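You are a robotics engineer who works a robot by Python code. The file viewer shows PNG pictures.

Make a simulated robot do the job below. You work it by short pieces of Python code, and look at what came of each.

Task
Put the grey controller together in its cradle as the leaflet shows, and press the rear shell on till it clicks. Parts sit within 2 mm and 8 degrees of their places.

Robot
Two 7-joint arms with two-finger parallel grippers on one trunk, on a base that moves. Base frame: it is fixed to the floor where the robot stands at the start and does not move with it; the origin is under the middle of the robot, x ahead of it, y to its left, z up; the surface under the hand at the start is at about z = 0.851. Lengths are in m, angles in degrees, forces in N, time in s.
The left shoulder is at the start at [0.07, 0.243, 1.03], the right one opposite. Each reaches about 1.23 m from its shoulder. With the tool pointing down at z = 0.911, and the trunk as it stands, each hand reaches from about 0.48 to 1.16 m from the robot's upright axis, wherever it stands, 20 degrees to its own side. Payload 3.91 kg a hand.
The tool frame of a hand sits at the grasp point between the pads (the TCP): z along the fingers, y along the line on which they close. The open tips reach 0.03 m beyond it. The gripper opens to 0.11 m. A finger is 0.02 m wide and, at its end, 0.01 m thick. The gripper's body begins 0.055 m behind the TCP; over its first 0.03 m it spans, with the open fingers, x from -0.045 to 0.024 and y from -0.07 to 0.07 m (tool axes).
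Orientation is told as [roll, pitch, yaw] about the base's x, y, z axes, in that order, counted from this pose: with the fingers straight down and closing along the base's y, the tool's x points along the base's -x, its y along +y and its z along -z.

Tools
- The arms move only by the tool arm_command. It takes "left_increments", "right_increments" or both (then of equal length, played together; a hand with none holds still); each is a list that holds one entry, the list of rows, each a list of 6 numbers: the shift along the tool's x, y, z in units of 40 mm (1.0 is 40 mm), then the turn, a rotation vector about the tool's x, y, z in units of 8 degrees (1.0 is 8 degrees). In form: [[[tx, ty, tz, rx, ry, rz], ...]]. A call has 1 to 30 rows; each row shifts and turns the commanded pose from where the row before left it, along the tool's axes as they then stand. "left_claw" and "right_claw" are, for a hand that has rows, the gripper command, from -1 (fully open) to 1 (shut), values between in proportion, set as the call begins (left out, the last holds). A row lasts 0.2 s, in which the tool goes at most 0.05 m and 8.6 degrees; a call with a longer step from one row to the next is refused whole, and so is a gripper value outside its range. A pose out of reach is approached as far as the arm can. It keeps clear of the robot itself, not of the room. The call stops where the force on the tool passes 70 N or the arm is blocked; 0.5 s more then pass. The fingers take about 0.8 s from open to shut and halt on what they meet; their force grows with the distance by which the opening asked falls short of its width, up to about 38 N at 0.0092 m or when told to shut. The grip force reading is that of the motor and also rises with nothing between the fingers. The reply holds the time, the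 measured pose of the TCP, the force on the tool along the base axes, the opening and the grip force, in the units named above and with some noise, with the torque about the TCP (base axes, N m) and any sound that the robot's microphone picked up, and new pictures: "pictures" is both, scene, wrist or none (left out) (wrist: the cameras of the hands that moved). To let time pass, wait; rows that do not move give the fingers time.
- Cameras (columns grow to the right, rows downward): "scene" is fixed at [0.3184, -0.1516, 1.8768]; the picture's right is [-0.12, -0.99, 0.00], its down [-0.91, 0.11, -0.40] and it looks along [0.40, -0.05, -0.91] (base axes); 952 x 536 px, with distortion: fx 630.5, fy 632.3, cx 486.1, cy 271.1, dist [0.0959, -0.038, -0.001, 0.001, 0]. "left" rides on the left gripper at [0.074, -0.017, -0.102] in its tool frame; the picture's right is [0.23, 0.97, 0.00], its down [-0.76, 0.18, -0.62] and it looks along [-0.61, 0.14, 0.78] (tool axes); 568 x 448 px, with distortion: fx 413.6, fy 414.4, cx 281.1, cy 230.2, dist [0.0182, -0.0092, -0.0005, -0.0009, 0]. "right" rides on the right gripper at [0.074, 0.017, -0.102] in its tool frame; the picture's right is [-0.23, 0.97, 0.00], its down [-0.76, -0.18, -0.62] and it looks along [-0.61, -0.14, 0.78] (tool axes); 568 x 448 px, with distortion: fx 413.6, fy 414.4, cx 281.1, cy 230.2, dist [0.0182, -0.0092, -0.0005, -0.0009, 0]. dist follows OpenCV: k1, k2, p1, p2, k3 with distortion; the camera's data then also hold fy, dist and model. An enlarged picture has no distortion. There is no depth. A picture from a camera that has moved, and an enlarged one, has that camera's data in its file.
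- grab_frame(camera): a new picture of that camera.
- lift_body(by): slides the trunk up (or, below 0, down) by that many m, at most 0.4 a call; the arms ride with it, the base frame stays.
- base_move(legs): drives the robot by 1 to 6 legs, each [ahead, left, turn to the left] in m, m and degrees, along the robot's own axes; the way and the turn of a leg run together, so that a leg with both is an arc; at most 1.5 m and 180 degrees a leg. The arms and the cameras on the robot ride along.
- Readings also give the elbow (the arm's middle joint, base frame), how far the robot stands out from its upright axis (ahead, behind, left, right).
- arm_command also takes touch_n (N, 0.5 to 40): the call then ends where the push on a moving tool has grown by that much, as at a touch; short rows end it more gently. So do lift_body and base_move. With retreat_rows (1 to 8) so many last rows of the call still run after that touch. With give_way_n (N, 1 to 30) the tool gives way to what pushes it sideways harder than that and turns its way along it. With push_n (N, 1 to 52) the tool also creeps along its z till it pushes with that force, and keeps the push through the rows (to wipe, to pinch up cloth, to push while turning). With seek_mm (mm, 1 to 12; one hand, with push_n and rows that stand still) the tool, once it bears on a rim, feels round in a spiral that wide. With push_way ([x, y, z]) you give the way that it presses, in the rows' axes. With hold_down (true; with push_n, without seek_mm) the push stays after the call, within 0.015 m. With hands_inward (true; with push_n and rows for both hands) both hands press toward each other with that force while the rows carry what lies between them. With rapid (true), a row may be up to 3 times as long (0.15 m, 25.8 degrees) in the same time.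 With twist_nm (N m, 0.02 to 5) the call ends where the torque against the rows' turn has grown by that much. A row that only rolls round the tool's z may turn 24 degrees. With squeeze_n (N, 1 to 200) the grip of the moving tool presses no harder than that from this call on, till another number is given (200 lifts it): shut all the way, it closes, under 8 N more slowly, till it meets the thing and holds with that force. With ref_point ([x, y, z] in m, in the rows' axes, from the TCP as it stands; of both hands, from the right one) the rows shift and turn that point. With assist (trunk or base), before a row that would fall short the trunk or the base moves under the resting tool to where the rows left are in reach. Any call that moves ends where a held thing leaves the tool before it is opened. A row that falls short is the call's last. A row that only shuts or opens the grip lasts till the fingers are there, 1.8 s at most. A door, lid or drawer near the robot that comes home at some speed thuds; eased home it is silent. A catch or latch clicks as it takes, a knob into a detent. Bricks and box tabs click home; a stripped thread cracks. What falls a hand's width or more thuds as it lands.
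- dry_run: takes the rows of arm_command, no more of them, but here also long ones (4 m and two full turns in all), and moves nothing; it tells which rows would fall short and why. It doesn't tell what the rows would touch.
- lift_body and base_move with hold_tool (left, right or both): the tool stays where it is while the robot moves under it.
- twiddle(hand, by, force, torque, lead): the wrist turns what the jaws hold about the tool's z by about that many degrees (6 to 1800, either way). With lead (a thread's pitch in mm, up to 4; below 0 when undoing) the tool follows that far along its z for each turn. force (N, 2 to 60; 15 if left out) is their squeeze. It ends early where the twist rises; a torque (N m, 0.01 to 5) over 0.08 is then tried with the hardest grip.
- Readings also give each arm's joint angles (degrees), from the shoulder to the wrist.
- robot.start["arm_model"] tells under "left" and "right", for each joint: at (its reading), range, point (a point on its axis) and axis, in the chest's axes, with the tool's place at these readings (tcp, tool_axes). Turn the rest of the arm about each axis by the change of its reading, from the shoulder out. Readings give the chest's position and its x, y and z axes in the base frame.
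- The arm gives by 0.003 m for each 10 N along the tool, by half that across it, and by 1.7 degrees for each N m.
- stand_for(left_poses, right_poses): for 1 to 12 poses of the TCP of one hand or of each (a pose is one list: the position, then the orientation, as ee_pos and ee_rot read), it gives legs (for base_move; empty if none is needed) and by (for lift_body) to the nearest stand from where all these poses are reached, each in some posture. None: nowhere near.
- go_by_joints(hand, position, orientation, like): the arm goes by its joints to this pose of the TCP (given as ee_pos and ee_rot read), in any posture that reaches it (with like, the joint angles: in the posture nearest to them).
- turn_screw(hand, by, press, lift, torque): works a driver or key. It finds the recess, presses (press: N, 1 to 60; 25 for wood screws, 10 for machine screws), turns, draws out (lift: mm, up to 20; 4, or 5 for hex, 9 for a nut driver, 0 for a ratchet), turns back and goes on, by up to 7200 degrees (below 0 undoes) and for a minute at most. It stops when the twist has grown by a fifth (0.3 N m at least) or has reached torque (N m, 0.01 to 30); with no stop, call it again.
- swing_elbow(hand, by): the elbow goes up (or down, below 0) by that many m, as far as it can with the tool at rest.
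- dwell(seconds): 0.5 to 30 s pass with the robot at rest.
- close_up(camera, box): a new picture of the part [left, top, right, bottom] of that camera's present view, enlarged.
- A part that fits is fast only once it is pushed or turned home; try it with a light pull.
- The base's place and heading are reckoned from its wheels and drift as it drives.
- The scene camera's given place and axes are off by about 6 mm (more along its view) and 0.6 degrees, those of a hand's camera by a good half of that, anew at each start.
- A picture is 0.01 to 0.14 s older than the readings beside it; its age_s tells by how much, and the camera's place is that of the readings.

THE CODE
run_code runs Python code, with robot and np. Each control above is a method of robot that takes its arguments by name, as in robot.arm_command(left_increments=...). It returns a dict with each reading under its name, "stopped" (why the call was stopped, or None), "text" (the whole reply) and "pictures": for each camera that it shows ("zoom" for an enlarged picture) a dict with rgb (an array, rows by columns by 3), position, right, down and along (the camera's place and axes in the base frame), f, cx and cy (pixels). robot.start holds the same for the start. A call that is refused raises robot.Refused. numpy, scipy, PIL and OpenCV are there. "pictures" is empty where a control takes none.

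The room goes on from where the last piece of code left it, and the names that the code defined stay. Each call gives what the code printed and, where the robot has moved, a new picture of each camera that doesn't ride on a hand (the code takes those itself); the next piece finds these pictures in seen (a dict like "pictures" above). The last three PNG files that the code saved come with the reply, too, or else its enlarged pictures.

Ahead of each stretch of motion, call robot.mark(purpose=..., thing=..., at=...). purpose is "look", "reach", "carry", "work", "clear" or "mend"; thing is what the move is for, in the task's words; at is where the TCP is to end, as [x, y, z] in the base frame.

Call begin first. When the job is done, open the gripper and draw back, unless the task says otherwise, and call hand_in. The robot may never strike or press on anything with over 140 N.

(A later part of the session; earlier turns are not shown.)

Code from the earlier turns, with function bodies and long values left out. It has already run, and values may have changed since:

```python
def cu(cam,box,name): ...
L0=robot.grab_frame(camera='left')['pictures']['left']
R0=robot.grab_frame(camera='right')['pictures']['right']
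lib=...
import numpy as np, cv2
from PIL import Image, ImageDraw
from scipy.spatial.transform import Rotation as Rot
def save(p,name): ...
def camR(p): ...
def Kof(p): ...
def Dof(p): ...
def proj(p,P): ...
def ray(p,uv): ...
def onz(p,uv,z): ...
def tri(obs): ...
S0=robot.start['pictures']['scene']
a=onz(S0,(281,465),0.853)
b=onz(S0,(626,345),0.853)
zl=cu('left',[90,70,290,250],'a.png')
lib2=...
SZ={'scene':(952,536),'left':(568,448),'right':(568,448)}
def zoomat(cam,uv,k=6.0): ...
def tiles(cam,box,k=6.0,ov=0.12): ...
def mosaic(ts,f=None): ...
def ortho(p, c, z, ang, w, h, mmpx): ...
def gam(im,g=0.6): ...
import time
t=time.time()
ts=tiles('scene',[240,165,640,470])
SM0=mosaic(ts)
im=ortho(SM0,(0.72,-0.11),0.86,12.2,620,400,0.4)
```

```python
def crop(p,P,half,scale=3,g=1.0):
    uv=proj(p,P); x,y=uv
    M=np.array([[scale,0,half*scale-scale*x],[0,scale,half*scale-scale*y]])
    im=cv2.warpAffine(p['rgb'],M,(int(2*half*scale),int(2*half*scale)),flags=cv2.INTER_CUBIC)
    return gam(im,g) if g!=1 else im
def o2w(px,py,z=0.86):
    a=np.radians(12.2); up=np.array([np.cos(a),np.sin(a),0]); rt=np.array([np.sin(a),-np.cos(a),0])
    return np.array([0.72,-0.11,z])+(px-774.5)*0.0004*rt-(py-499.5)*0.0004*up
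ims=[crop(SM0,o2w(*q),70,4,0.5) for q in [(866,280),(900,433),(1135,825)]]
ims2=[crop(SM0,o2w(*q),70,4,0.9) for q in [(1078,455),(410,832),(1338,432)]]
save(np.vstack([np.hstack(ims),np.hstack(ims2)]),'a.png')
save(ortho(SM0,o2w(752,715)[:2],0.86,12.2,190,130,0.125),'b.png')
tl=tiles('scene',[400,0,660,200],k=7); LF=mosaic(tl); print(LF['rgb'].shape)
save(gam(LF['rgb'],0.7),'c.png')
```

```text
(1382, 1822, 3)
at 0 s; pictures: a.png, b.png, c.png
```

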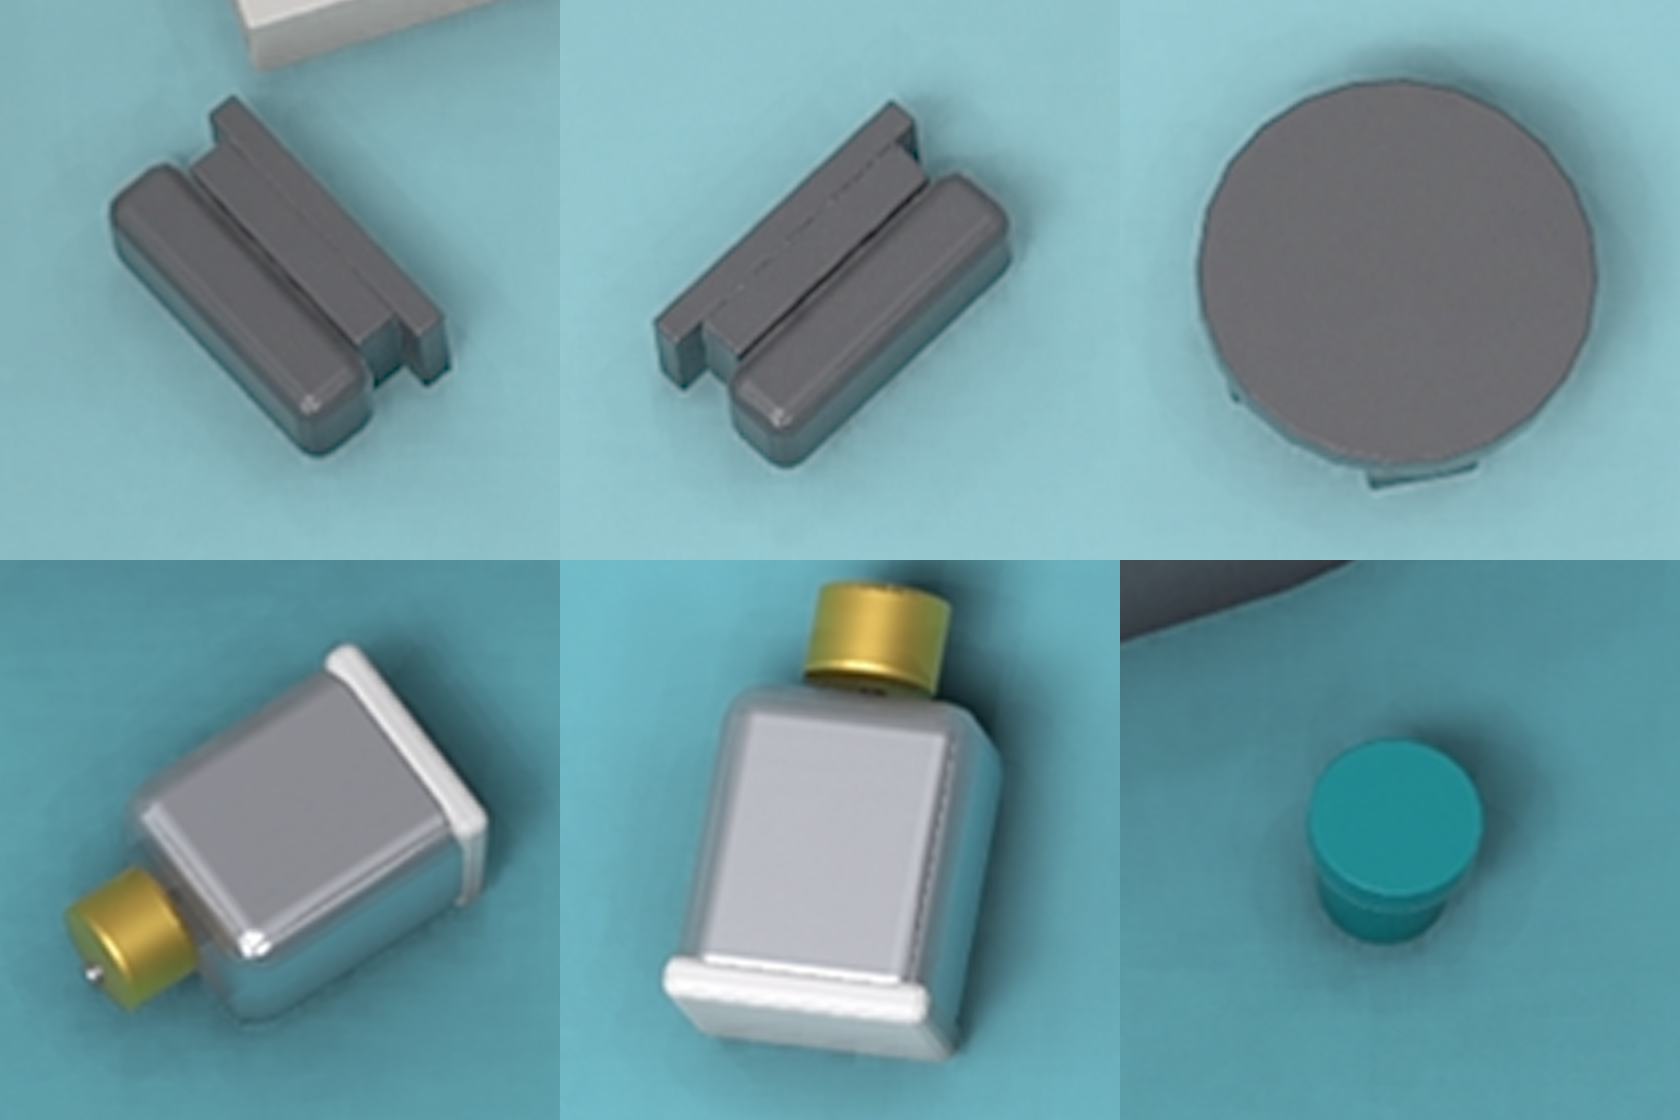

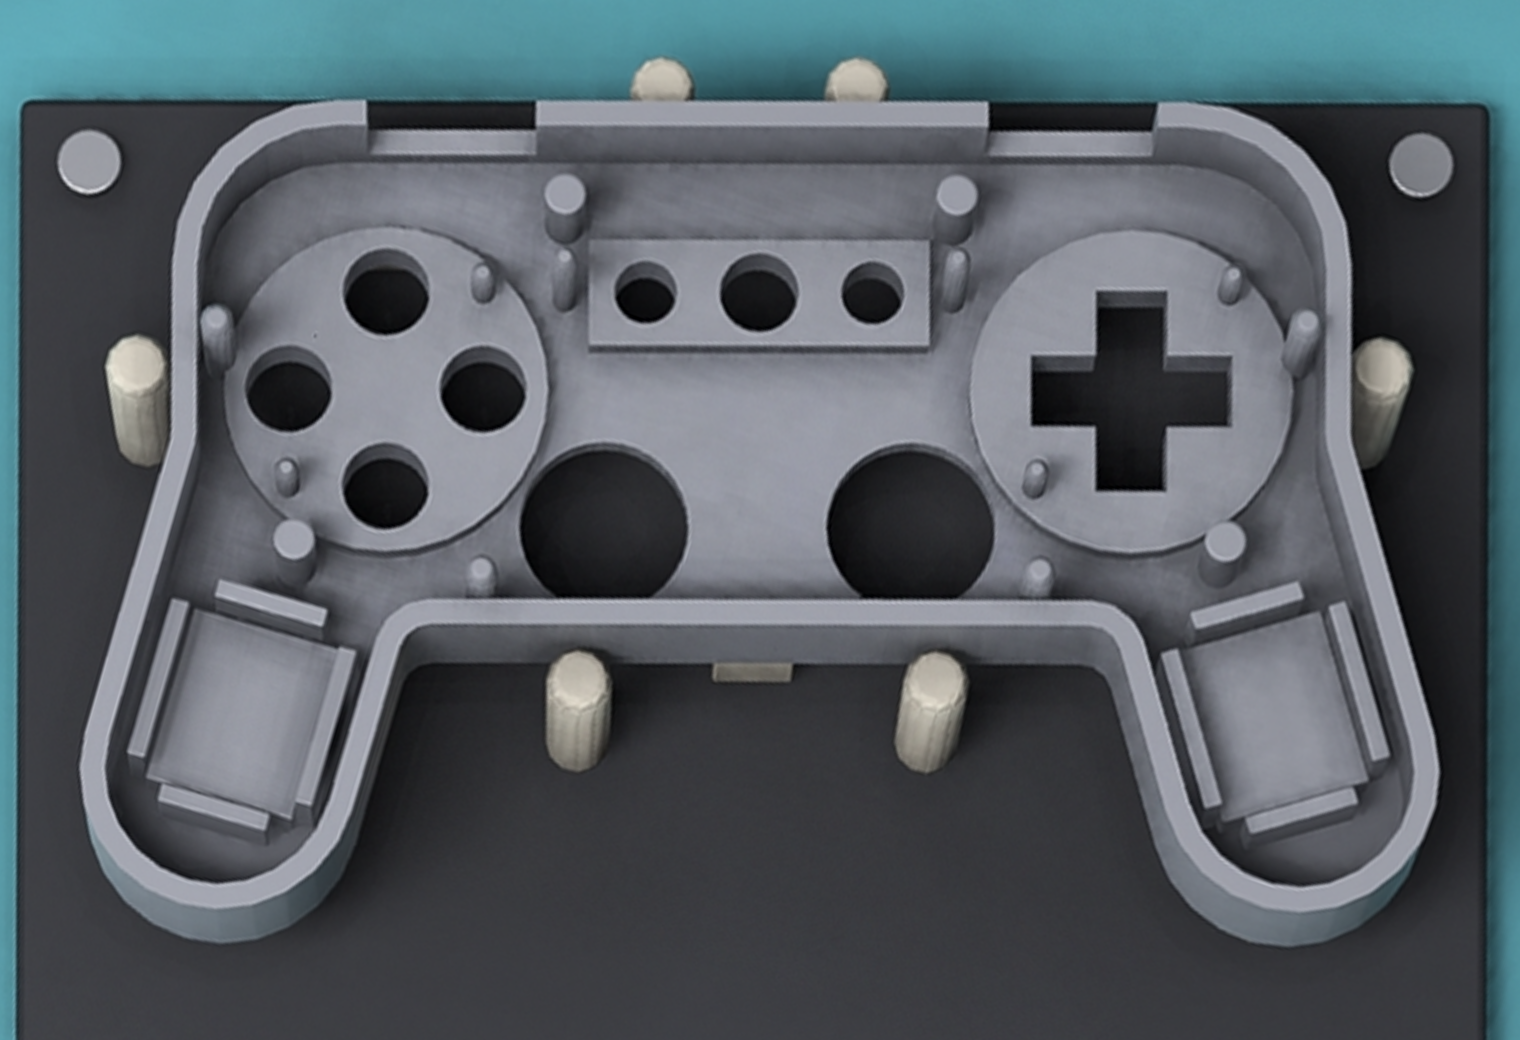

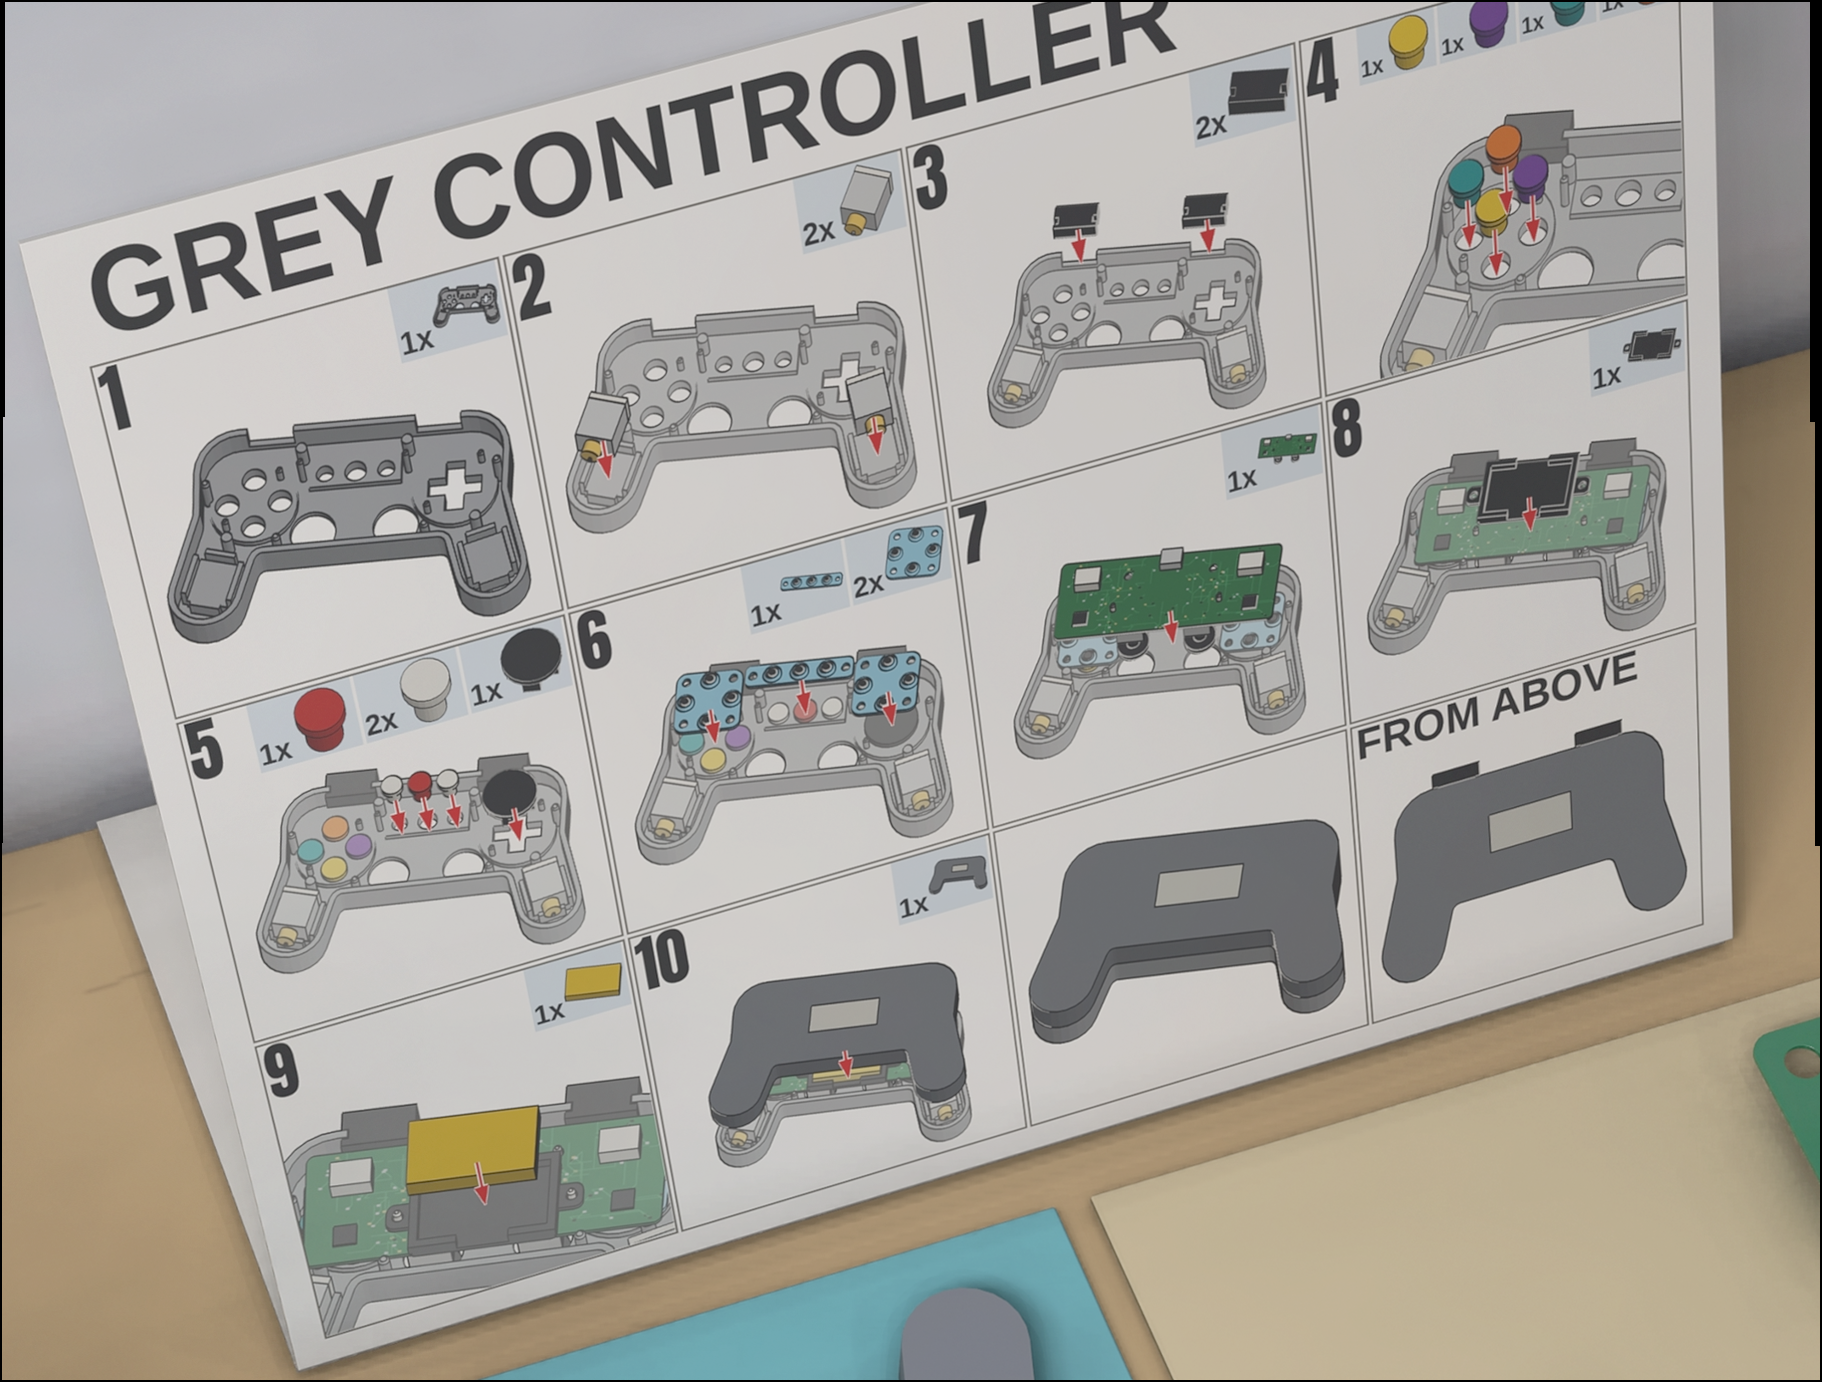

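```python
def avgzoom(cam,uv,k,n=3):
    zs=[zoomat(cam,uv,k) for i in range(n)]
    z=dict(zs[0]); z['rgb']=np.mean([q['rgb'].astype(np.float32) for q in zs],0).astype(np.uint8); return z
a=avgzoom('scene',(563,30),22); save(gam(a['rgb'],0.5),'a.png')
a=avgzoom('scene',(578,14),40); save(gam(a['rgb'],0.5),'b.png')
a=avgzoom('scene',(470,166),14); save(gam(a['rgb'],0.6),'c.png')
```

```text
at 0 s; pictures: a.png, b.png, c.png
```

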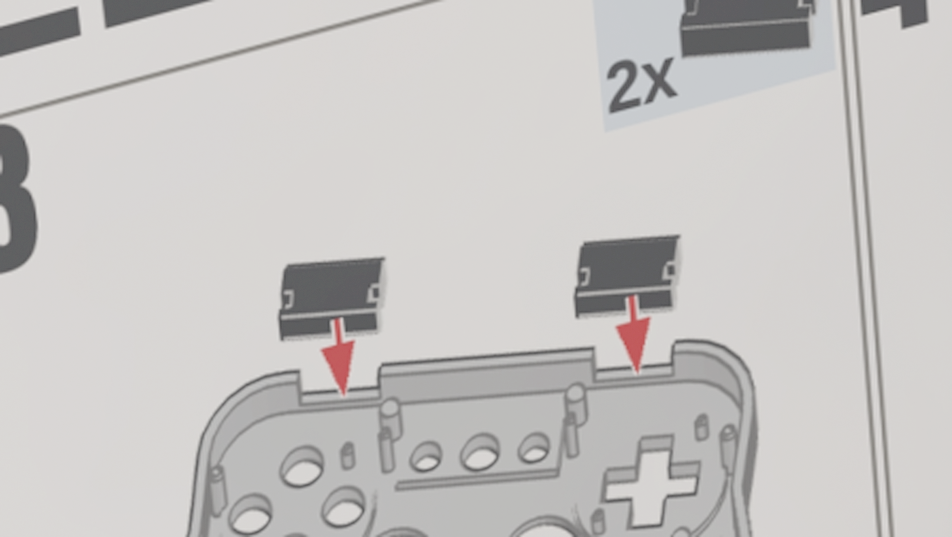

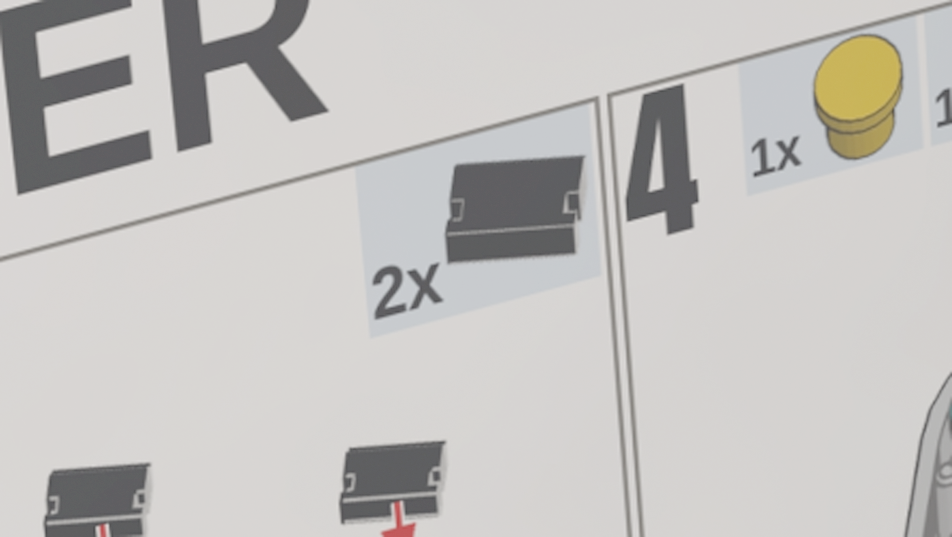

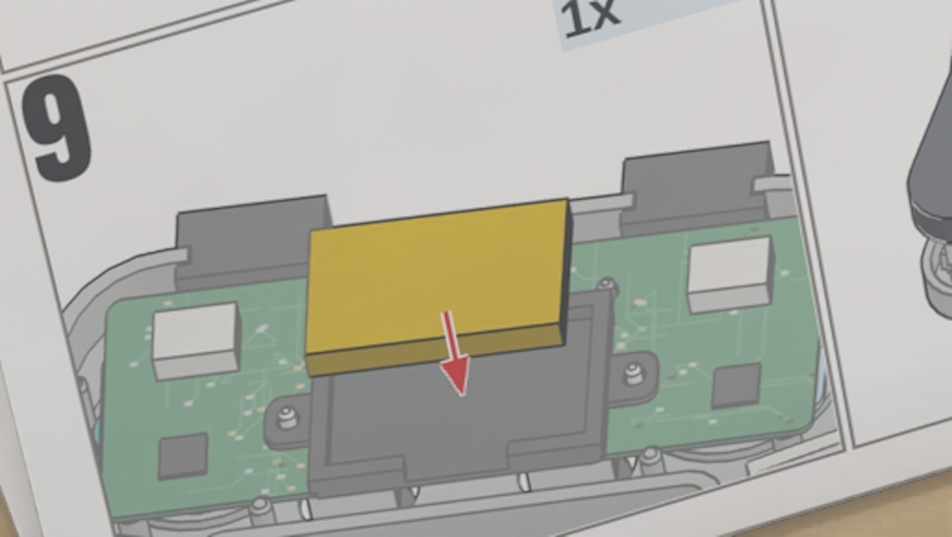

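```python
r=robot.grab_frame(camera='left'); print(r.keys())
for i in range(4):
    p=robot.grab_frame(camera='left')['pictures']['left']; print(p['position'],p['right'],p['down'],p['along'])
t=time.time()
tL=tiles('left',[0,0,420,250],k=4); print(len(tL),time.time()-t)
print(np.std([q['position'] for q in tL],0),np.std([q['along'] for q in tL],0))
LM0=mosaic(tL)
tR=tiles('right',[280,0,568,300],k=4); RM0=mosaic(tR)
save(LM0,'a.png'); save(RM0,'b.png')
print(LM0['rgb'].shape,RM0['rgb'].shape,LM0['position'],RM0['position'])
```

```text
dict_keys(['stopped', 'text', 'taken', 'pictures'])
[0.5623 0.068  1.2156] [-0.227   0.9739  0.0017] [0.7637 0.177  0.6208] [ 0.6044  0.1422 -0.784 ]
[0.5623 0.068  1.2156] [-0.227   0.9739  0.0017] [0.7637 0.177  0.6208] [ 0.6044  0.1422 -0.784 ]
[0.5623 0.068  1.2156] [-0.227   0.9739  0.0017] [0.7637 0.177  0.6208] [ 0.6044  0.1422 -0.784 ]
[0.5623 0.068  1.2156] [-0.227   0.9739  0.0017] [0.7637 0.177  0.6208] [ 0.6044  0.1422 -0.784 ]
12 6.592668533325195
[1.11022302e-16 1.38777878e-17 0.00000000e+00] [0.00000000e+00 2.77555756e-17 1.11022302e-16]
(995, 1678, 3) (1194, 1152, 3) [0.5623 0.068  1.2156] [ 0.4996 -0.4515  1.2409]
at 0 s; pictures: a.png, b.png
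```

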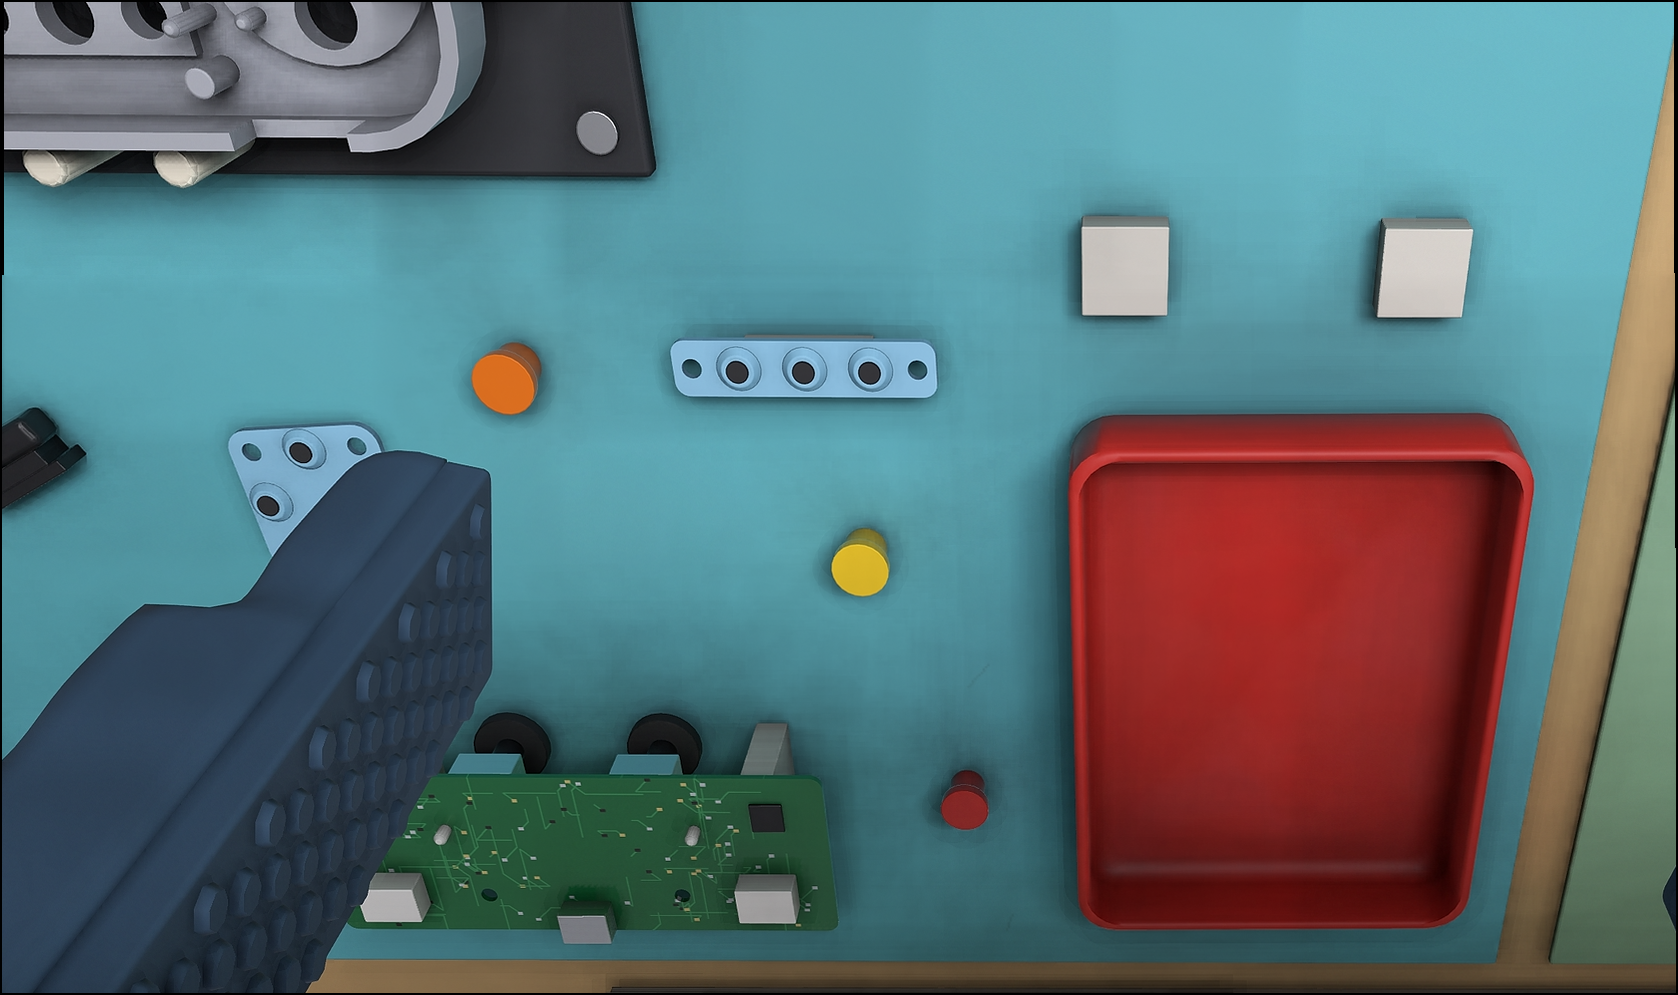

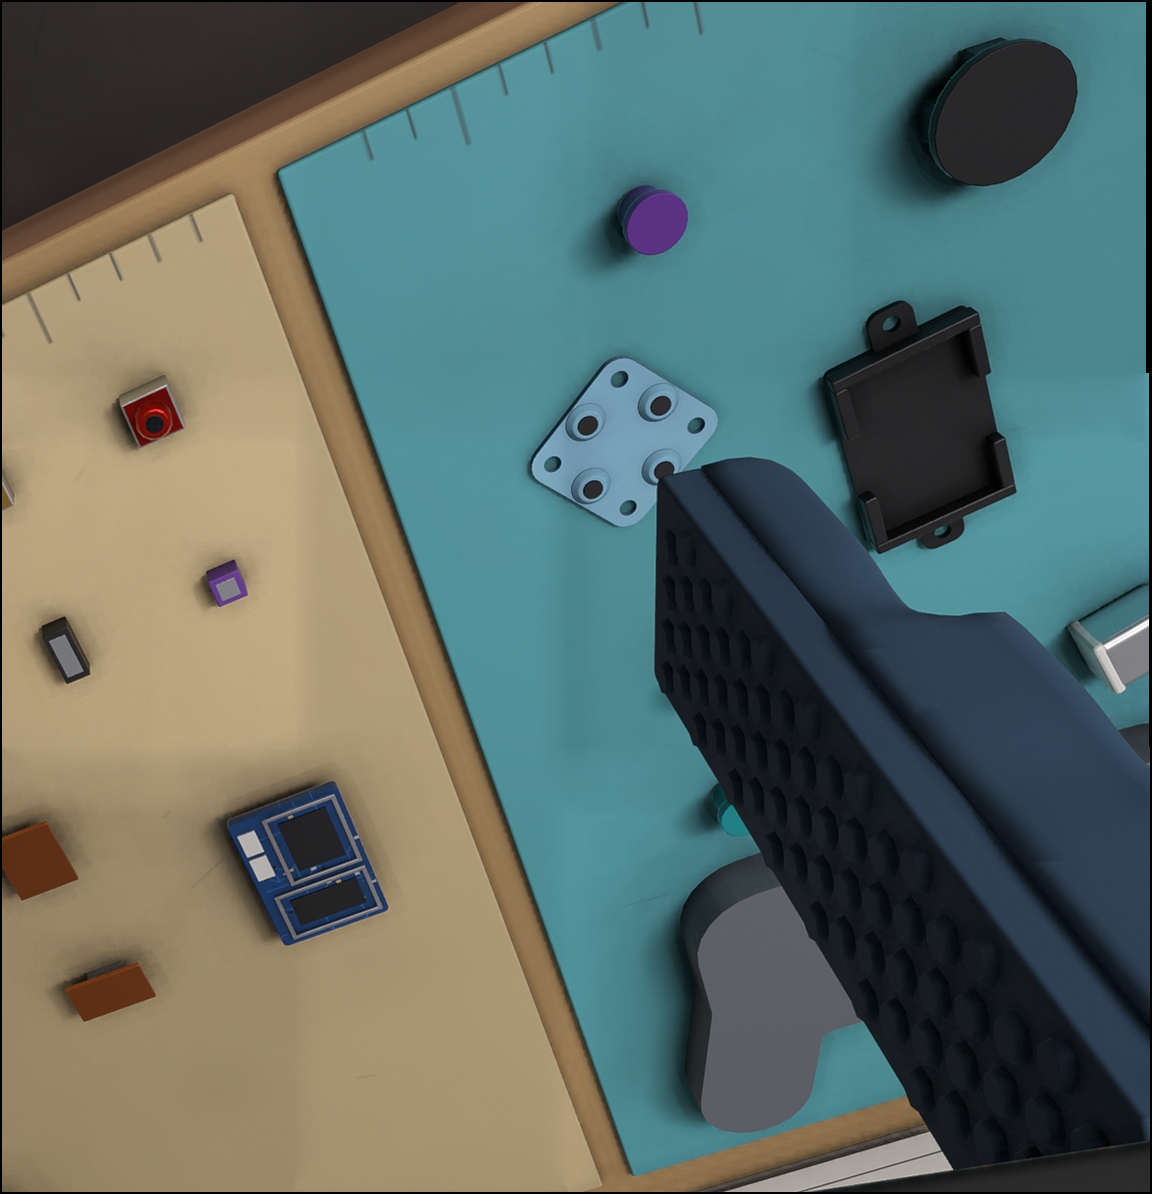

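```python
lib3 = r'''
from scipy.optimize import least_squares
from scipy.ndimage import map_coordinates, gaussian_filter1d
def corr(p,d=None):
    # picture with corrected camera pose
    if d is None: d=CAL[p['cam']]+p.get('dd',0)
    R=camR(p['nom']); q=dict(p)
    q['position']=p['nom']['position']+R.T@d[:3]
    R2=Rot.from_rotvec(d[3:]).as_matrix().T@R
    q['right'],q['down'],q['along']=R2
    return q
def mkshot(m,cam,name):
    m=dict(m); m['cam']=cam; m['name']=name
    m['nom']={k:np.array(m[k],float) for k in ('position','right','down','along')}
    SHOTS[name]=m; return m
def C(name): return corr(SHOTS[name])
def samp(p,P):
    uv=proj(p,P); im=p['rgb']
    sh=uv.shape[:-1]; u=uv.reshape(sh[0],-1,2).astype(np.float32)
    o=cv2.remap(im,u[...,0],u[...,1],cv2.INTER_CUBIC).astype(np.float32)
    ok=(u[...,0]>3)&(u[...,0]<im.shape[1]-4)&(u[...,1]>3)&(u[...,1]<im.shape[0]-4)
    return o.reshape(sh+(3,)),ok.reshape(sh)
def edges(p,P,N,band,pol=0,g=0.6,col=None,n=61,sig=None):
    # P points, N normals; returns offset along N of the best edge, and its strength. pol=+1: brighter along +N
    s=np.linspace(-band,band,n); Q=P[:,None,:]+s[None,:,None]*N[:,None,:]
    v,ok=samp(p,Q); v=255*(np.clip(v,0,255)/255)**g
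    pix=np.linalg.norm(P.mean(0)-p['position'])/p['f']
    sg=max(0.6,(sig or 0.7)*pix/(s[1]-s[0]))
    d=gaussian_filter1d(v,sg,axis=1,order=1,mode='nearest')/(s[1]-s[0])*pix
    if col is not None: m=d@(np.array(col,float)/np.linalg.norm(col))
    elif pol==0: m=np.linalg.norm(d,axis=2)
    else: m=pol*d.mean(2)*1.7
    i=np.clip(m.argmax(1),1,n-2); k=np.arange(len(P))
    a,b,c=m[k,i-1],m[k,i],m[k,i+1]
    off=np.clip(0.5*(a-c)/np.where(np.abs(a-2*b+c)<1e-9,-1e-9,a-2*b+c),-1,1)
    good=ok.all(1)&(m.argmax(1)>0)&(m.argmax(1)<n-1)
    return s[i]+off*(s[1]-s[0]),np.where(good,b,0)
def ransac_circle(xy,tol,r0,rtol,fix=None,it=300):
    rng=np.random.default_rng(0); best=None
    for _ in range(it):
        q=xy[rng.choice(len(xy),3,replace=False)]
        A=2*(q[1:]-q[0]); b=(q[1:]**2).sum(1)-(q[0]**2).sum()
        if abs(np.linalg.det(A))<1e-12: continue
        c=np.linalg.solve(A,b); r=np.linalg.norm(q[0]-c)
        if abs(r-r0)>rtol: continue
        e=np.abs(np.linalg.norm(xy-c,axis=1)-r); sc=np.maximum(0,1-(e/tol)**2).sum()
        if best is None or sc>best[0]: best=(sc,c,r)
    if best is None: return None
    _,c,r=best
    for _ in range(3):
        inl=np.abs(np.linalg.norm(xy-c,axis=1)-r)<tol*1.3
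        if inl.sum()<5: return None
        if fix: s=least_squares(lambda x:(np.linalg.norm(xy[inl]-x,axis=1)-fix)*1e3,c,x_scale=1e-3); c=s.x; r=fix
        else: s=least_squares(lambda x:(np.linalg.norm(xy[inl]-x[:2],axis=1)-x[2])*1e3,np.r_[c,r],x_scale=1e-3); c=s.x[:2]; r=s.x[2]
    return c,r,inl,np.sqrt(np.mean(s.fun**2))
def fitcircle(p,X,r0,band=0.0015,pol=0,col=None,arc=None,thr=2.0,rtol=None,fix=None,N=120):
    X=np.array(X,float); r=r0
    pix=np.linalg.norm(X-p['position'])/p['f']
    for b in (band,max(2.5*pix,min(band,0.0005))):
        a=np.linspace(0,2*np.pi,N,endpoint=False) if arc is None else np.radians(np.linspace(arc[0],arc[1],N))
        Nn=np.c_[np.cos(a),np.sin(a),0*a]; P=X+r*Nn
        o,st=edges(p,P,Nn,min(b,r*0.9),pol,col=col); k=st>thr
        if k.sum()<10: return None
        E=(P+o[:,None]*Nn)[k]
        f=ransac_circle(E[:,:2]-X[:2],max(0.6*pix,0.00008),r0,rtol or max(0.25*r0,0.0005),fix)
        if f is None: return None
        c,r,inl,rms=f; X=np.r_[X[:2]+c,X[2]]
    return dict(X=X,r=r,frac=inl.sum()/N,rms=rms,E=E[inl],uv=proj(p,X))
def fitline(p,A,B,band=0.0012,pol=0,col=None,thr=2.0,N=60):
    # horizontal segment A->B; normal = left of A->B seen from above
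    A=np.array(A,float);B=np.array(B,float); L=np.linalg.norm(B-A); t=(B-A)/L; n=np.array([-t[1],t[0],0]); n/=np.linalg.norm(n)
    s=np.linspace(0,L,N); P=A+s[:,None]*t
    o,st=edges(p,P,np.tile(n,(N,1)),band,pol,col=col); k=st>thr
    if k.sum()<6: return None
    s=s[k];o=o[k]; pix=np.linalg.norm(A-p['position'])/p['f']; tol=max(0.6*pix,0.00006)
    rng=np.random.default_rng(0); best=(-1,None)
    for _ in range(200):
        i,j=rng.choice(len(s),2,replace=False); m=(o[i]-o[j])/(s[i]-s[j]); e=np.abs(o-o[i]-m*(s-s[i])); sc=np.maximum(0,1-(e/tol)**2).sum()
        if sc>best[0]: best=(sc,e<tol*1.3)
    inl=best[1]; m,c=np.polyfit(s[inl],o[inl],1)
    return dict(A=A+c*n,B=B+(c+m*L)*n,frac=inl.sum()/N,E=A+s[inl,None]*t+o[inl,None]*n,off=c+m*L/2,ang=np.degrees(np.arctan(m)))
def circ(X,r,n=48):
    a=np.linspace(0,2*np.pi,n); return np.array(X)+r*np.c_[np.cos(a),np.sin(a),0*a]
def view(p,P,halfmm,size=400,lines=(),pts=(),g=1.0,label=None):
    P=np.array(P,float); x,y=proj(p,P); dist=(P-p['position'])@camR(p)[2]; half=halfmm/1000*p['f']/dist; sc=size/2/half
    M=np.array([[sc,0,size/2-sc*x],[0,sc,size/2-sc*y]])
    src=p['rgb'] if sc>0.8 else cv2.GaussianBlur(p['rgb'],(0,0),0.4/sc)
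    im=cv2.warpAffine(src,M,(size,size),flags=cv2.INTER_CUBIC); im=np.ascontiguousarray(gam(im,g) if g!=1 else im)
    T=lambda Q:proj(p,np.array(Q,float).reshape(-1,3))*sc+M[:,2]
    for k,l in enumerate(lines):
        c=(255,0,0)
        if isinstance(l,tuple): l,c=l
        cv2.polylines(im,[np.round(T(l)*16).astype(np.int32)],False,c,1,cv2.LINE_AA,4)
    for l in pts:
        for q in T(l): cv2.circle(im,tuple(int(v) for v in np.round(q*16)),16,(255,255,0),-1,cv2.LINE_AA,4)
    if label: cv2.putText(im,label,(3,14),0,0.5,(255,255,255),2);cv2.putText(im,label,(3,14),0,0.5,(0,0,0),1)
    return im
def sheet(ims,n=6):
    ims=list(ims)
    while len(ims)%n and len(ims)>n: ims.append(ims[0]*0)
    return np.vstack([np.hstack(ims[i:i+n]) for i in range(0,len(ims),n)])
TA=np.radians(12.2)
'''
open('lib2.py','w').write(lib3); exec(lib3)
CAL={k:np.zeros(6) for k in ('scene','left','right')}
SHOTS={}; OBS={}; LM={}
mkshot(SM0,'scene','S0'); mkshot(LM0,'left','L0'); mkshot(RM0,'right','R0')
# name: (ortho px in scene, px in hand mosaic, hand shot, z guess, radius, polarity)
init={
'strip0':((418.5,485.5),(869,373),'L0',0.864,0.0023,1),
'strip1':((453.5,485.5),(803,372),'L0',0.864,0.0023,1),
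'strip2':((488,485.5),(737,372),'L0',0.864,0.0023,1),
'striphL':((394,487.5),(917,370),'L0',0.861,0.002,1),
'striphR':((513,488),(691,368),'L0',0.861,0.002,1),
'orange':((611.5,479),(504,383),'L0',0.864,0.0065,0),
'yellow':((433.5,372),(860,570),'L0',0.864,0.0065,0),
'red':((383.5,208),(965,807),'L0',0.864,0.006,0),
'memA_n':((740.5,440.5),(300,452),'L0',0.857,0.0023,1),
'memA_r':((768.5,409),(268,505),'L0',0.857,0.0023,1),
'screwL':((542.5,603.5),(597,133),'L0',0.858,0.004,-1),
'postBL':((691.5,614),(201,82),'L0',0.88,0.0025,-1),
'purple':((1310,848),(656,222),'R0',0.864,0.0065,0),
'dpad':((1135,823),(1003,112),'R0',0.864,0.014,1),
'memB_a':((1320,740.5),(661,405),'R0',0.857,0.0023,1),
'memB_b':((1361,747),(588,425),'R0',0.857,0.0023,1),
'memB_c':((1368,706),(593,489),'R0',0.857,0.0023,1),
}
ims=[]
for n,(o,uv,sn,z,r,pol) in init.items():
    for s,u in (('S0',proj(SM0,o2w(*o))),(sn,uv)):
        p=C(s); X=onz(p,u,z); f=fitcircle(p,X,r,band=0.001,pol=pol)
        if f is None: print(n,s,'fail'); continue
        OBS[(s,n)]=f['uv']; LM[n]=f['X']
        ims.append(view(p,f['X'],r*1600,200,pts=[f['E']],label=n+' '+s))
        print(n,s,f['X'].round(4),round(f['r']*1e3,2),round(f['frac'],2))
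    print('   tri',tri([(C(s),OBS[(s,n)]) for s in ('S0',sn)]))
save(sheet(ims,8),'a.png')
```

```text
strip0 S0 [0.6941 0.0298 0.864 ] 2.35 1.0
strip0 L0 [0.7009 0.0455 0.864 ] 2.46 1.0
   tri (array([0.72082166, 0.041309  , 0.80293982]), array([0.00387974, 0.00387974]))
strip1 S0 [0.6969 0.0162 0.864 ] 2.36 1.0
strip1 L0 [0.704  0.0316 0.864 ] 2.47 1.0
   tri (array([0.72136899, 0.02581243, 0.81017402]), array([0.00406259, 0.00406259]))
strip2 S0 [0.6998 0.0027 0.864 ] 2.36 1.0
strip2 L0 [0.7072 0.0178 0.864 ] 2.47 1.0
   tri (array([0.72238667, 0.01069742, 0.81602525]), array([0.00421829, 0.00421829]))
striphL S0 [0.6924 0.0397 0.861 ] 2.0 1.0
striphL L0 [0.6991 0.0553 0.861 ] 2.1 1.0
   tri (array([0.72084841, 0.05272585, 0.79430872]), array([0.00368979, 0.00368979]))
striphR S0 [ 0.7023 -0.0068  0.861 ] 1.99 1.0
striphR L0 [0.7098 0.0077 0.861 ] 2.11 1.0
   tri (array([7.23393259e-01, 8.91284040e-05, 8.17288377e-01]), array([0.00428045, 0.00428045]))
orange S0 [ 0.7131 -0.0449  0.864 ] 6.41 0.94
orange L0 [ 0.7213 -0.0312  0.864 ] 6.59 1.0
   tri (array([ 0.73083195, -0.0405333 ,  0.83148078]), array([0.00480337, 0.00480337]))
yellow S0 [0.7394 0.0335 0.864 ] 6.44 0.97
yellow L0 [0.7476 0.0496 0.864 ] 6.58 1.0
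   tri (array([0.76490735, 0.04485127, 0.81832205]), array([0.00650532, 0.00650532]))
red S0 [0.7994 0.0668 0.864 ] 5.9 0.89
red L0 [0.809  0.0848 0.864 ] 6.06 0.94
   tri (array([0.81616928, 0.07890569, 0.84286828]), array([0.00914562, 0.00914562]))
memA_n S0 [ 0.7416 -0.0914  0.857 ] 2.36 1.0
memA_n L0 [ 0.7509 -0.0775  0.857 ] 2.49 1.0
   tri (array([ 0.75842135, -0.08851468,  0.83078569]), array([0.00565855, 0.00565855]))
memA_r S0 [ 0.7562 -0.0997  0.857 ] 2.36 1.0
memA_r L0 [ 0.7659 -0.0858  0.857 ] 2.5 1.0
   tri (array([ 0.77302763, -0.09674574,  0.83269755]), array([0.00607168, 0.00607168]))
screwL S0 [ 0.6605 -0.0278  0.858 ] 3.97 1.0
screwL L0 [ 0.6671 -0.0146  0.858 ] 4.03 1.0
   tri (array([ 0.67613673, -0.02319526,  0.81886981]), array([0.00235267, 0.00235267]))
postBL S0 [ 0.6616 -0.0883  0.88  ] 2.45 1.0
postBL L0 [ 0.6686 -0.0812  0.88  ] 2.55 1.0
   tri (array([ 0.67020295, -0.08741307,  0.86465318]), array([0.00312945, 0.00312945]))
purple S0 [ 0.628 -0.348  0.864] 6.44 0.92
purple R0 [ 0.6371 -0.3372  0.864 ] 6.5 0.97
   tri (array([ 0.62477413, -0.34412203,  0.88708625]), array([0.00367652, 0.00367652]))
dpad S0 [ 0.6227 -0.2779  0.864 ] 13.94 0.8
dpad R0 [ 0.6311 -0.2663  0.864 ] 14.13 0.85
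   tri (array([ 0.62071935, -0.27589048,  0.88298838]), array([0.00357008, 0.00357008]))
memB_a S0 [ 0.6731 -0.344   0.857 ] 2.36 1.0
memB_a R0 [ 0.6825 -0.3339  0.857 ] 2.42 1.0
   tri (array([ 0.66823982, -0.34056535,  0.88010639]), array([0.00306671, 0.00306671]))
memB_b S0 [ 0.674  -0.3608  0.857 ] 2.35 1.0
memB_b R0 [ 0.6836 -0.3509  0.857 ] 2.42 1.0
   tri (array([ 0.66859661, -0.35680386,  0.88148804]), array([0.00303522, 0.00303522]))
memB_c S0 [ 0.6908 -0.3599  0.857 ] 2.37 1.0
memB_c R0 [ 0.7005 -0.3499  0.857 ] 2.42 1.0
   tri (array([ 0.68454036, -0.35590619,  0.88186739]), array([0.00278107, 0.00278107]))
at 0 s; pictures: a.png
```

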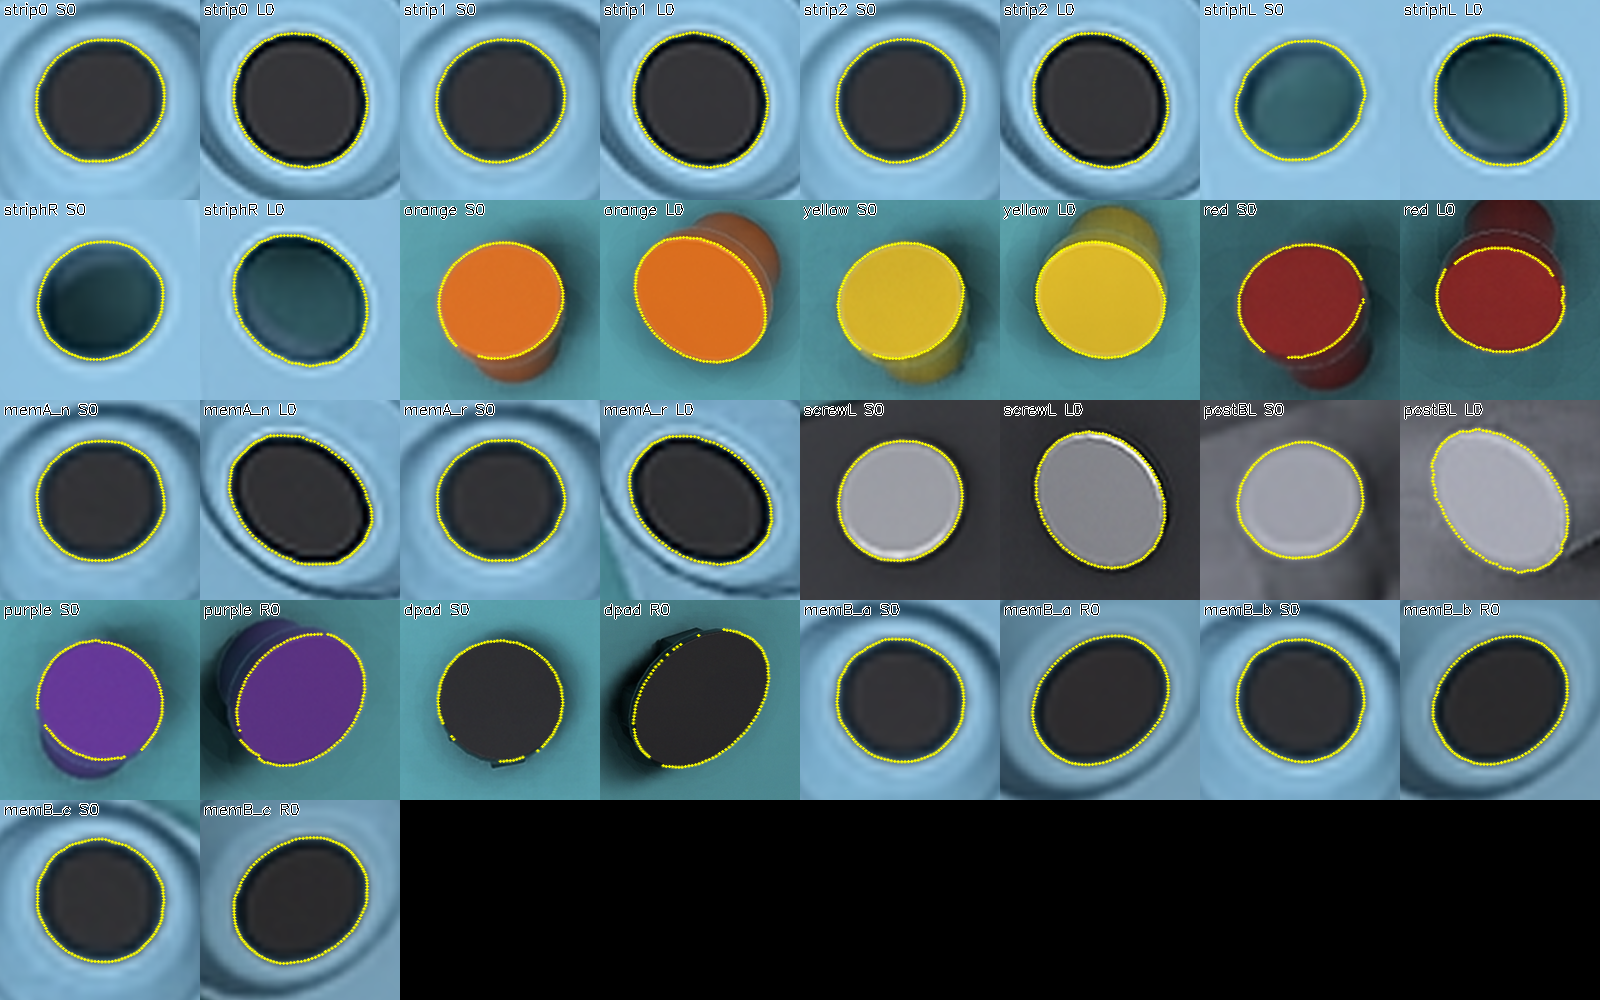

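```python
lib4 = r'''
from scipy.sparse import lil_matrix
def BA(verbose=True,sp=0.0002,sr=0.05,px=0.4):
    cnt={}
    for (s,n) in OBS: cnt[n]=cnt.get(n,0)+1
    ns=[n for n in LM if cnt.get(n,0)>=2]
    ob=[(s,n) for (s,n) in OBS if n in ns]
    sh=sorted({s for s,n in ob}); hs=[s for s in sh if SHOTS[s]['cam']!='scene']
    cams=['scene','left','right']
    gs=sorted({ZG.get(n,n) for n in ns})
    i0=18; i1=i0+6*len(hs); i2=i1+2*len(ns)
    x0=np.r_[np.concatenate([CAL[c] for c in cams]),np.concatenate([np.zeros(0)]+[SHOTS[s].get('dd',np.zeros(6)) for s in hs]),np.concatenate([LM[n][:2] for n in ns]),[np.mean([LM[n][2] for n in ns if ZG.get(n,n)==g]) for g in gs]]
    gi=np.array([gs.index(ZG.get(n,n)) for n in ns])
    by={s:([ns.index(n) for (t,n) in ob if t==s],np.array([OBS[(t,n)] for (t,n) in ob if t==s])) for s in sh}
    pri=np.r_[[.005,.005,.010],np.radians([.5]*3),[.003]*3,np.radians([.3]*3),[.003]*3,np.radians([.3]*3)]
    ps=np.tile(np.r_[[sp]*3,np.radians([sr]*3)],len(hs))
    def pts(x): return np.c_[x[i1:i2].reshape(-1,2),x[i2:][gi]]
    def res(x,det=False):
        P=pts(x); out=[]; D={}
        for s in sh:
            d=x[6*cams.index(SHOTS[s]['cam']):][:6].copy()
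            if s in hs: d=d+x[i0+6*hs.index(s):][:6]
            q=corr(SHOTS[s],d); ii,uv=by[s]; e=proj(q,P[ii])-uv
            dist=np.linalg.norm(P[ii]-q['position'],axis=1)[:,None]; mm=e*dist/q['f']
            out.append((mm/np.sqrt((px*dist/q['f'])**2+0.00004**2)).ravel()); D[s]=mm*1e3
        if det: return D
        out=np.concatenate(out); out=np.sign(out)*np.sqrt(2*4*(np.sqrt(1+out**2/4)-1))
        ex=[(x[i2+gs.index(g)]-v)/w for g,(v,w) in ZP.items() if g in gs]
        return np.r_[out,x[:18]/pri,x[i0:i1]/ps,ex]
    s=least_squares(lambda y:res(y*1e-3),x0*1e3,method='lm',x_scale=1.0,diff_step=None)
    x=s.x*1e-3
    cov=np.linalg.inv(s.jac.T@s.jac); sd=np.sqrt(np.diag(cov))
    for i,c in enumerate(cams): CAL[c]=x[6*i:6*i+6].copy()
    for i,t in enumerate(hs): SHOTS[t]['dd']=x[i0+6*i:i0+6*i+6].copy()
    P=pts(x)
    for i,n in enumerate(ns): LM[n]=P[i]; LSD[n]=np.r_[sd[i1+2*i:i1+2*i+2],sd[i2+gi[i]]]
    if verbose:
        print('cost',round(2*s.cost,1),'n',2*len(ob))
        for i,c in enumerate(cams): print(c,(CAL[c][:3]*1e3).round(2),np.degrees(CAL[c][3:]).round(3),'sd',sd[6*i:6*i+3].round(2),np.degrees(sd[6*i+3:6*i+6]*1e-3).round(3))
        D=res(x,True)
        for t in sh:
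            e=np.linalg.norm(D[t],axis=1); dd=SHOTS[t].get('dd',np.zeros(6))
            print(' ',t,len(e),'rms',e.mean().round(3),'max',e.max().round(2),ns[by[t][0][e.argmax()]],(dd[:3]*1e3).round(2),np.degrees(dd[3:]).round(3))
R0m=np.diag([-1.,1,-1])
def Rof(rpy): return Rot.from_euler('xyz',rpy,degrees=True).as_matrix()@R0m
def rpyof(R): return Rot.from_matrix(R@R0m).as_euler('xyz',degrees=True)
AM=robot.start['arm_model']
def fk(hand,q,st=None):
    st=st or ST; m=AM[hand]; R=np.eye(3); t=np.zeros(3); pts=[]
    for i in range(7):
        ax=np.array(m['axis'][i]); ax=ax/np.linalg.norm(ax); c=np.array(m['point'][i]); pts.append(R@c+t)
        Ri=Rot.from_rotvec(ax*np.radians(q[i]-m['at'][i])).as_matrix()
        t=R@(c-Ri@c)+t; R=R@Ri
    Rc=np.array(st['chest axes']).T; pc=np.array(st['chest position'])
    return pc+Rc@(R@np.array(m['tcp'])+t),Rc@R@np.array(m['tool_axes']).T,[pc+Rc@p for p in pts]
'''
open('lib3.py','w').write(lib4); exec(lib4)
ZG={'strip0':'strip','strip1':'strip','strip2':'strip','striphL':'striph','striphR':'striph','orange':'btn','yellow':'btn','purple':'btn','memA_n':'mem','memA_r':'mem','memB_a':'mem','memB_b':'mem','memB_c':'mem'}
ZP={}; LSD={}
ST=robot.start
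BA()
for n in LM: print(n,LM[n].round(4),LSD[n].round(1))
print(fk('left',ST['left_joint angles'])[0],fk('right',ST['right_joint angles'])[0])
```

```text
cost 5.1 n 68
scene [-3.07 -1.56 -8.51] [ 0.263 -0.548 -0.365] sd [3.81 3.52 5.68] [0.212 0.216 0.195]
left [-1.91 -0.91  1.39] [ 0.05  -0.061  0.151] sd [2.69 2.32 2.32] [0.216 0.222 0.19 ]
right [ 0.52 -0.38 -1.24] [-0.029  0.133  0.003] sd [2.78 2.48 2.24] [0.261 0.262 0.216]
  L0 12 rms 0.007 max 0.02 orange [-0.01 -0.    0.01] [ 0.001 -0.002  0.004]
  R0 5 rms 0.011 max 0.03 purple [ 0.   -0.   -0.01] [-0.001  0.004  0.   ]
  S0 17 rms 0.012 max 0.03 purple [0. 0. 0.] [0. 0. 0.]
strip0 [0.6989 0.0438 0.8677] [3.  3.  3.9]
strip1 [0.7019 0.0302 0.8677] [3.  3.  3.9]
strip2 [0.7049 0.0166 0.8677] [3.  2.9 3.9]
striphL [0.6967 0.0536 0.8658] [3.  3.1 3.9]
striphR [0.7071 0.0068 0.8658] [3.  2.9 3.9]
orange [ 0.7182 -0.0313  0.8688] [3.  2.7 3.9]
yellow [0.7442 0.0478 0.8688] [3.2 3.1 3.9]
red [0.8045 0.0821 0.8688] [3.6 3.3 4. ]
memA_n [ 0.7482 -0.0777  0.8598] [3.1 2.6 4.1]
memA_r [ 0.763  -0.0859  0.8598] [3.2 2.6 4.1]
screwL [ 0.6649 -0.0148  0.8637] [2.8 2.7 3.9]
postBL [ 0.6636 -0.0763  0.8935] [2.7 2.5 3.8]
purple [ 0.635  -0.3367  0.8688] [2.7 2.7 3.9]
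dpad [ 0.629  -0.2665  0.8687] [2.6 2.5 4. ]
memB_a [ 0.681  -0.3327  0.8598] [2.9 2.7 4.1]
memB_b [ 0.6821 -0.3496  0.8598] [2.9 2.8 4.1]
memB_c [ 0.699  -0.3486  0.8598] [3.  2.8 4.1]
[0.62638574 0.08619702 1.11936668] [ 0.56475173 -0.46593232  1.14632398]
at 0 s; pictures: none, as the robot has not moved
```

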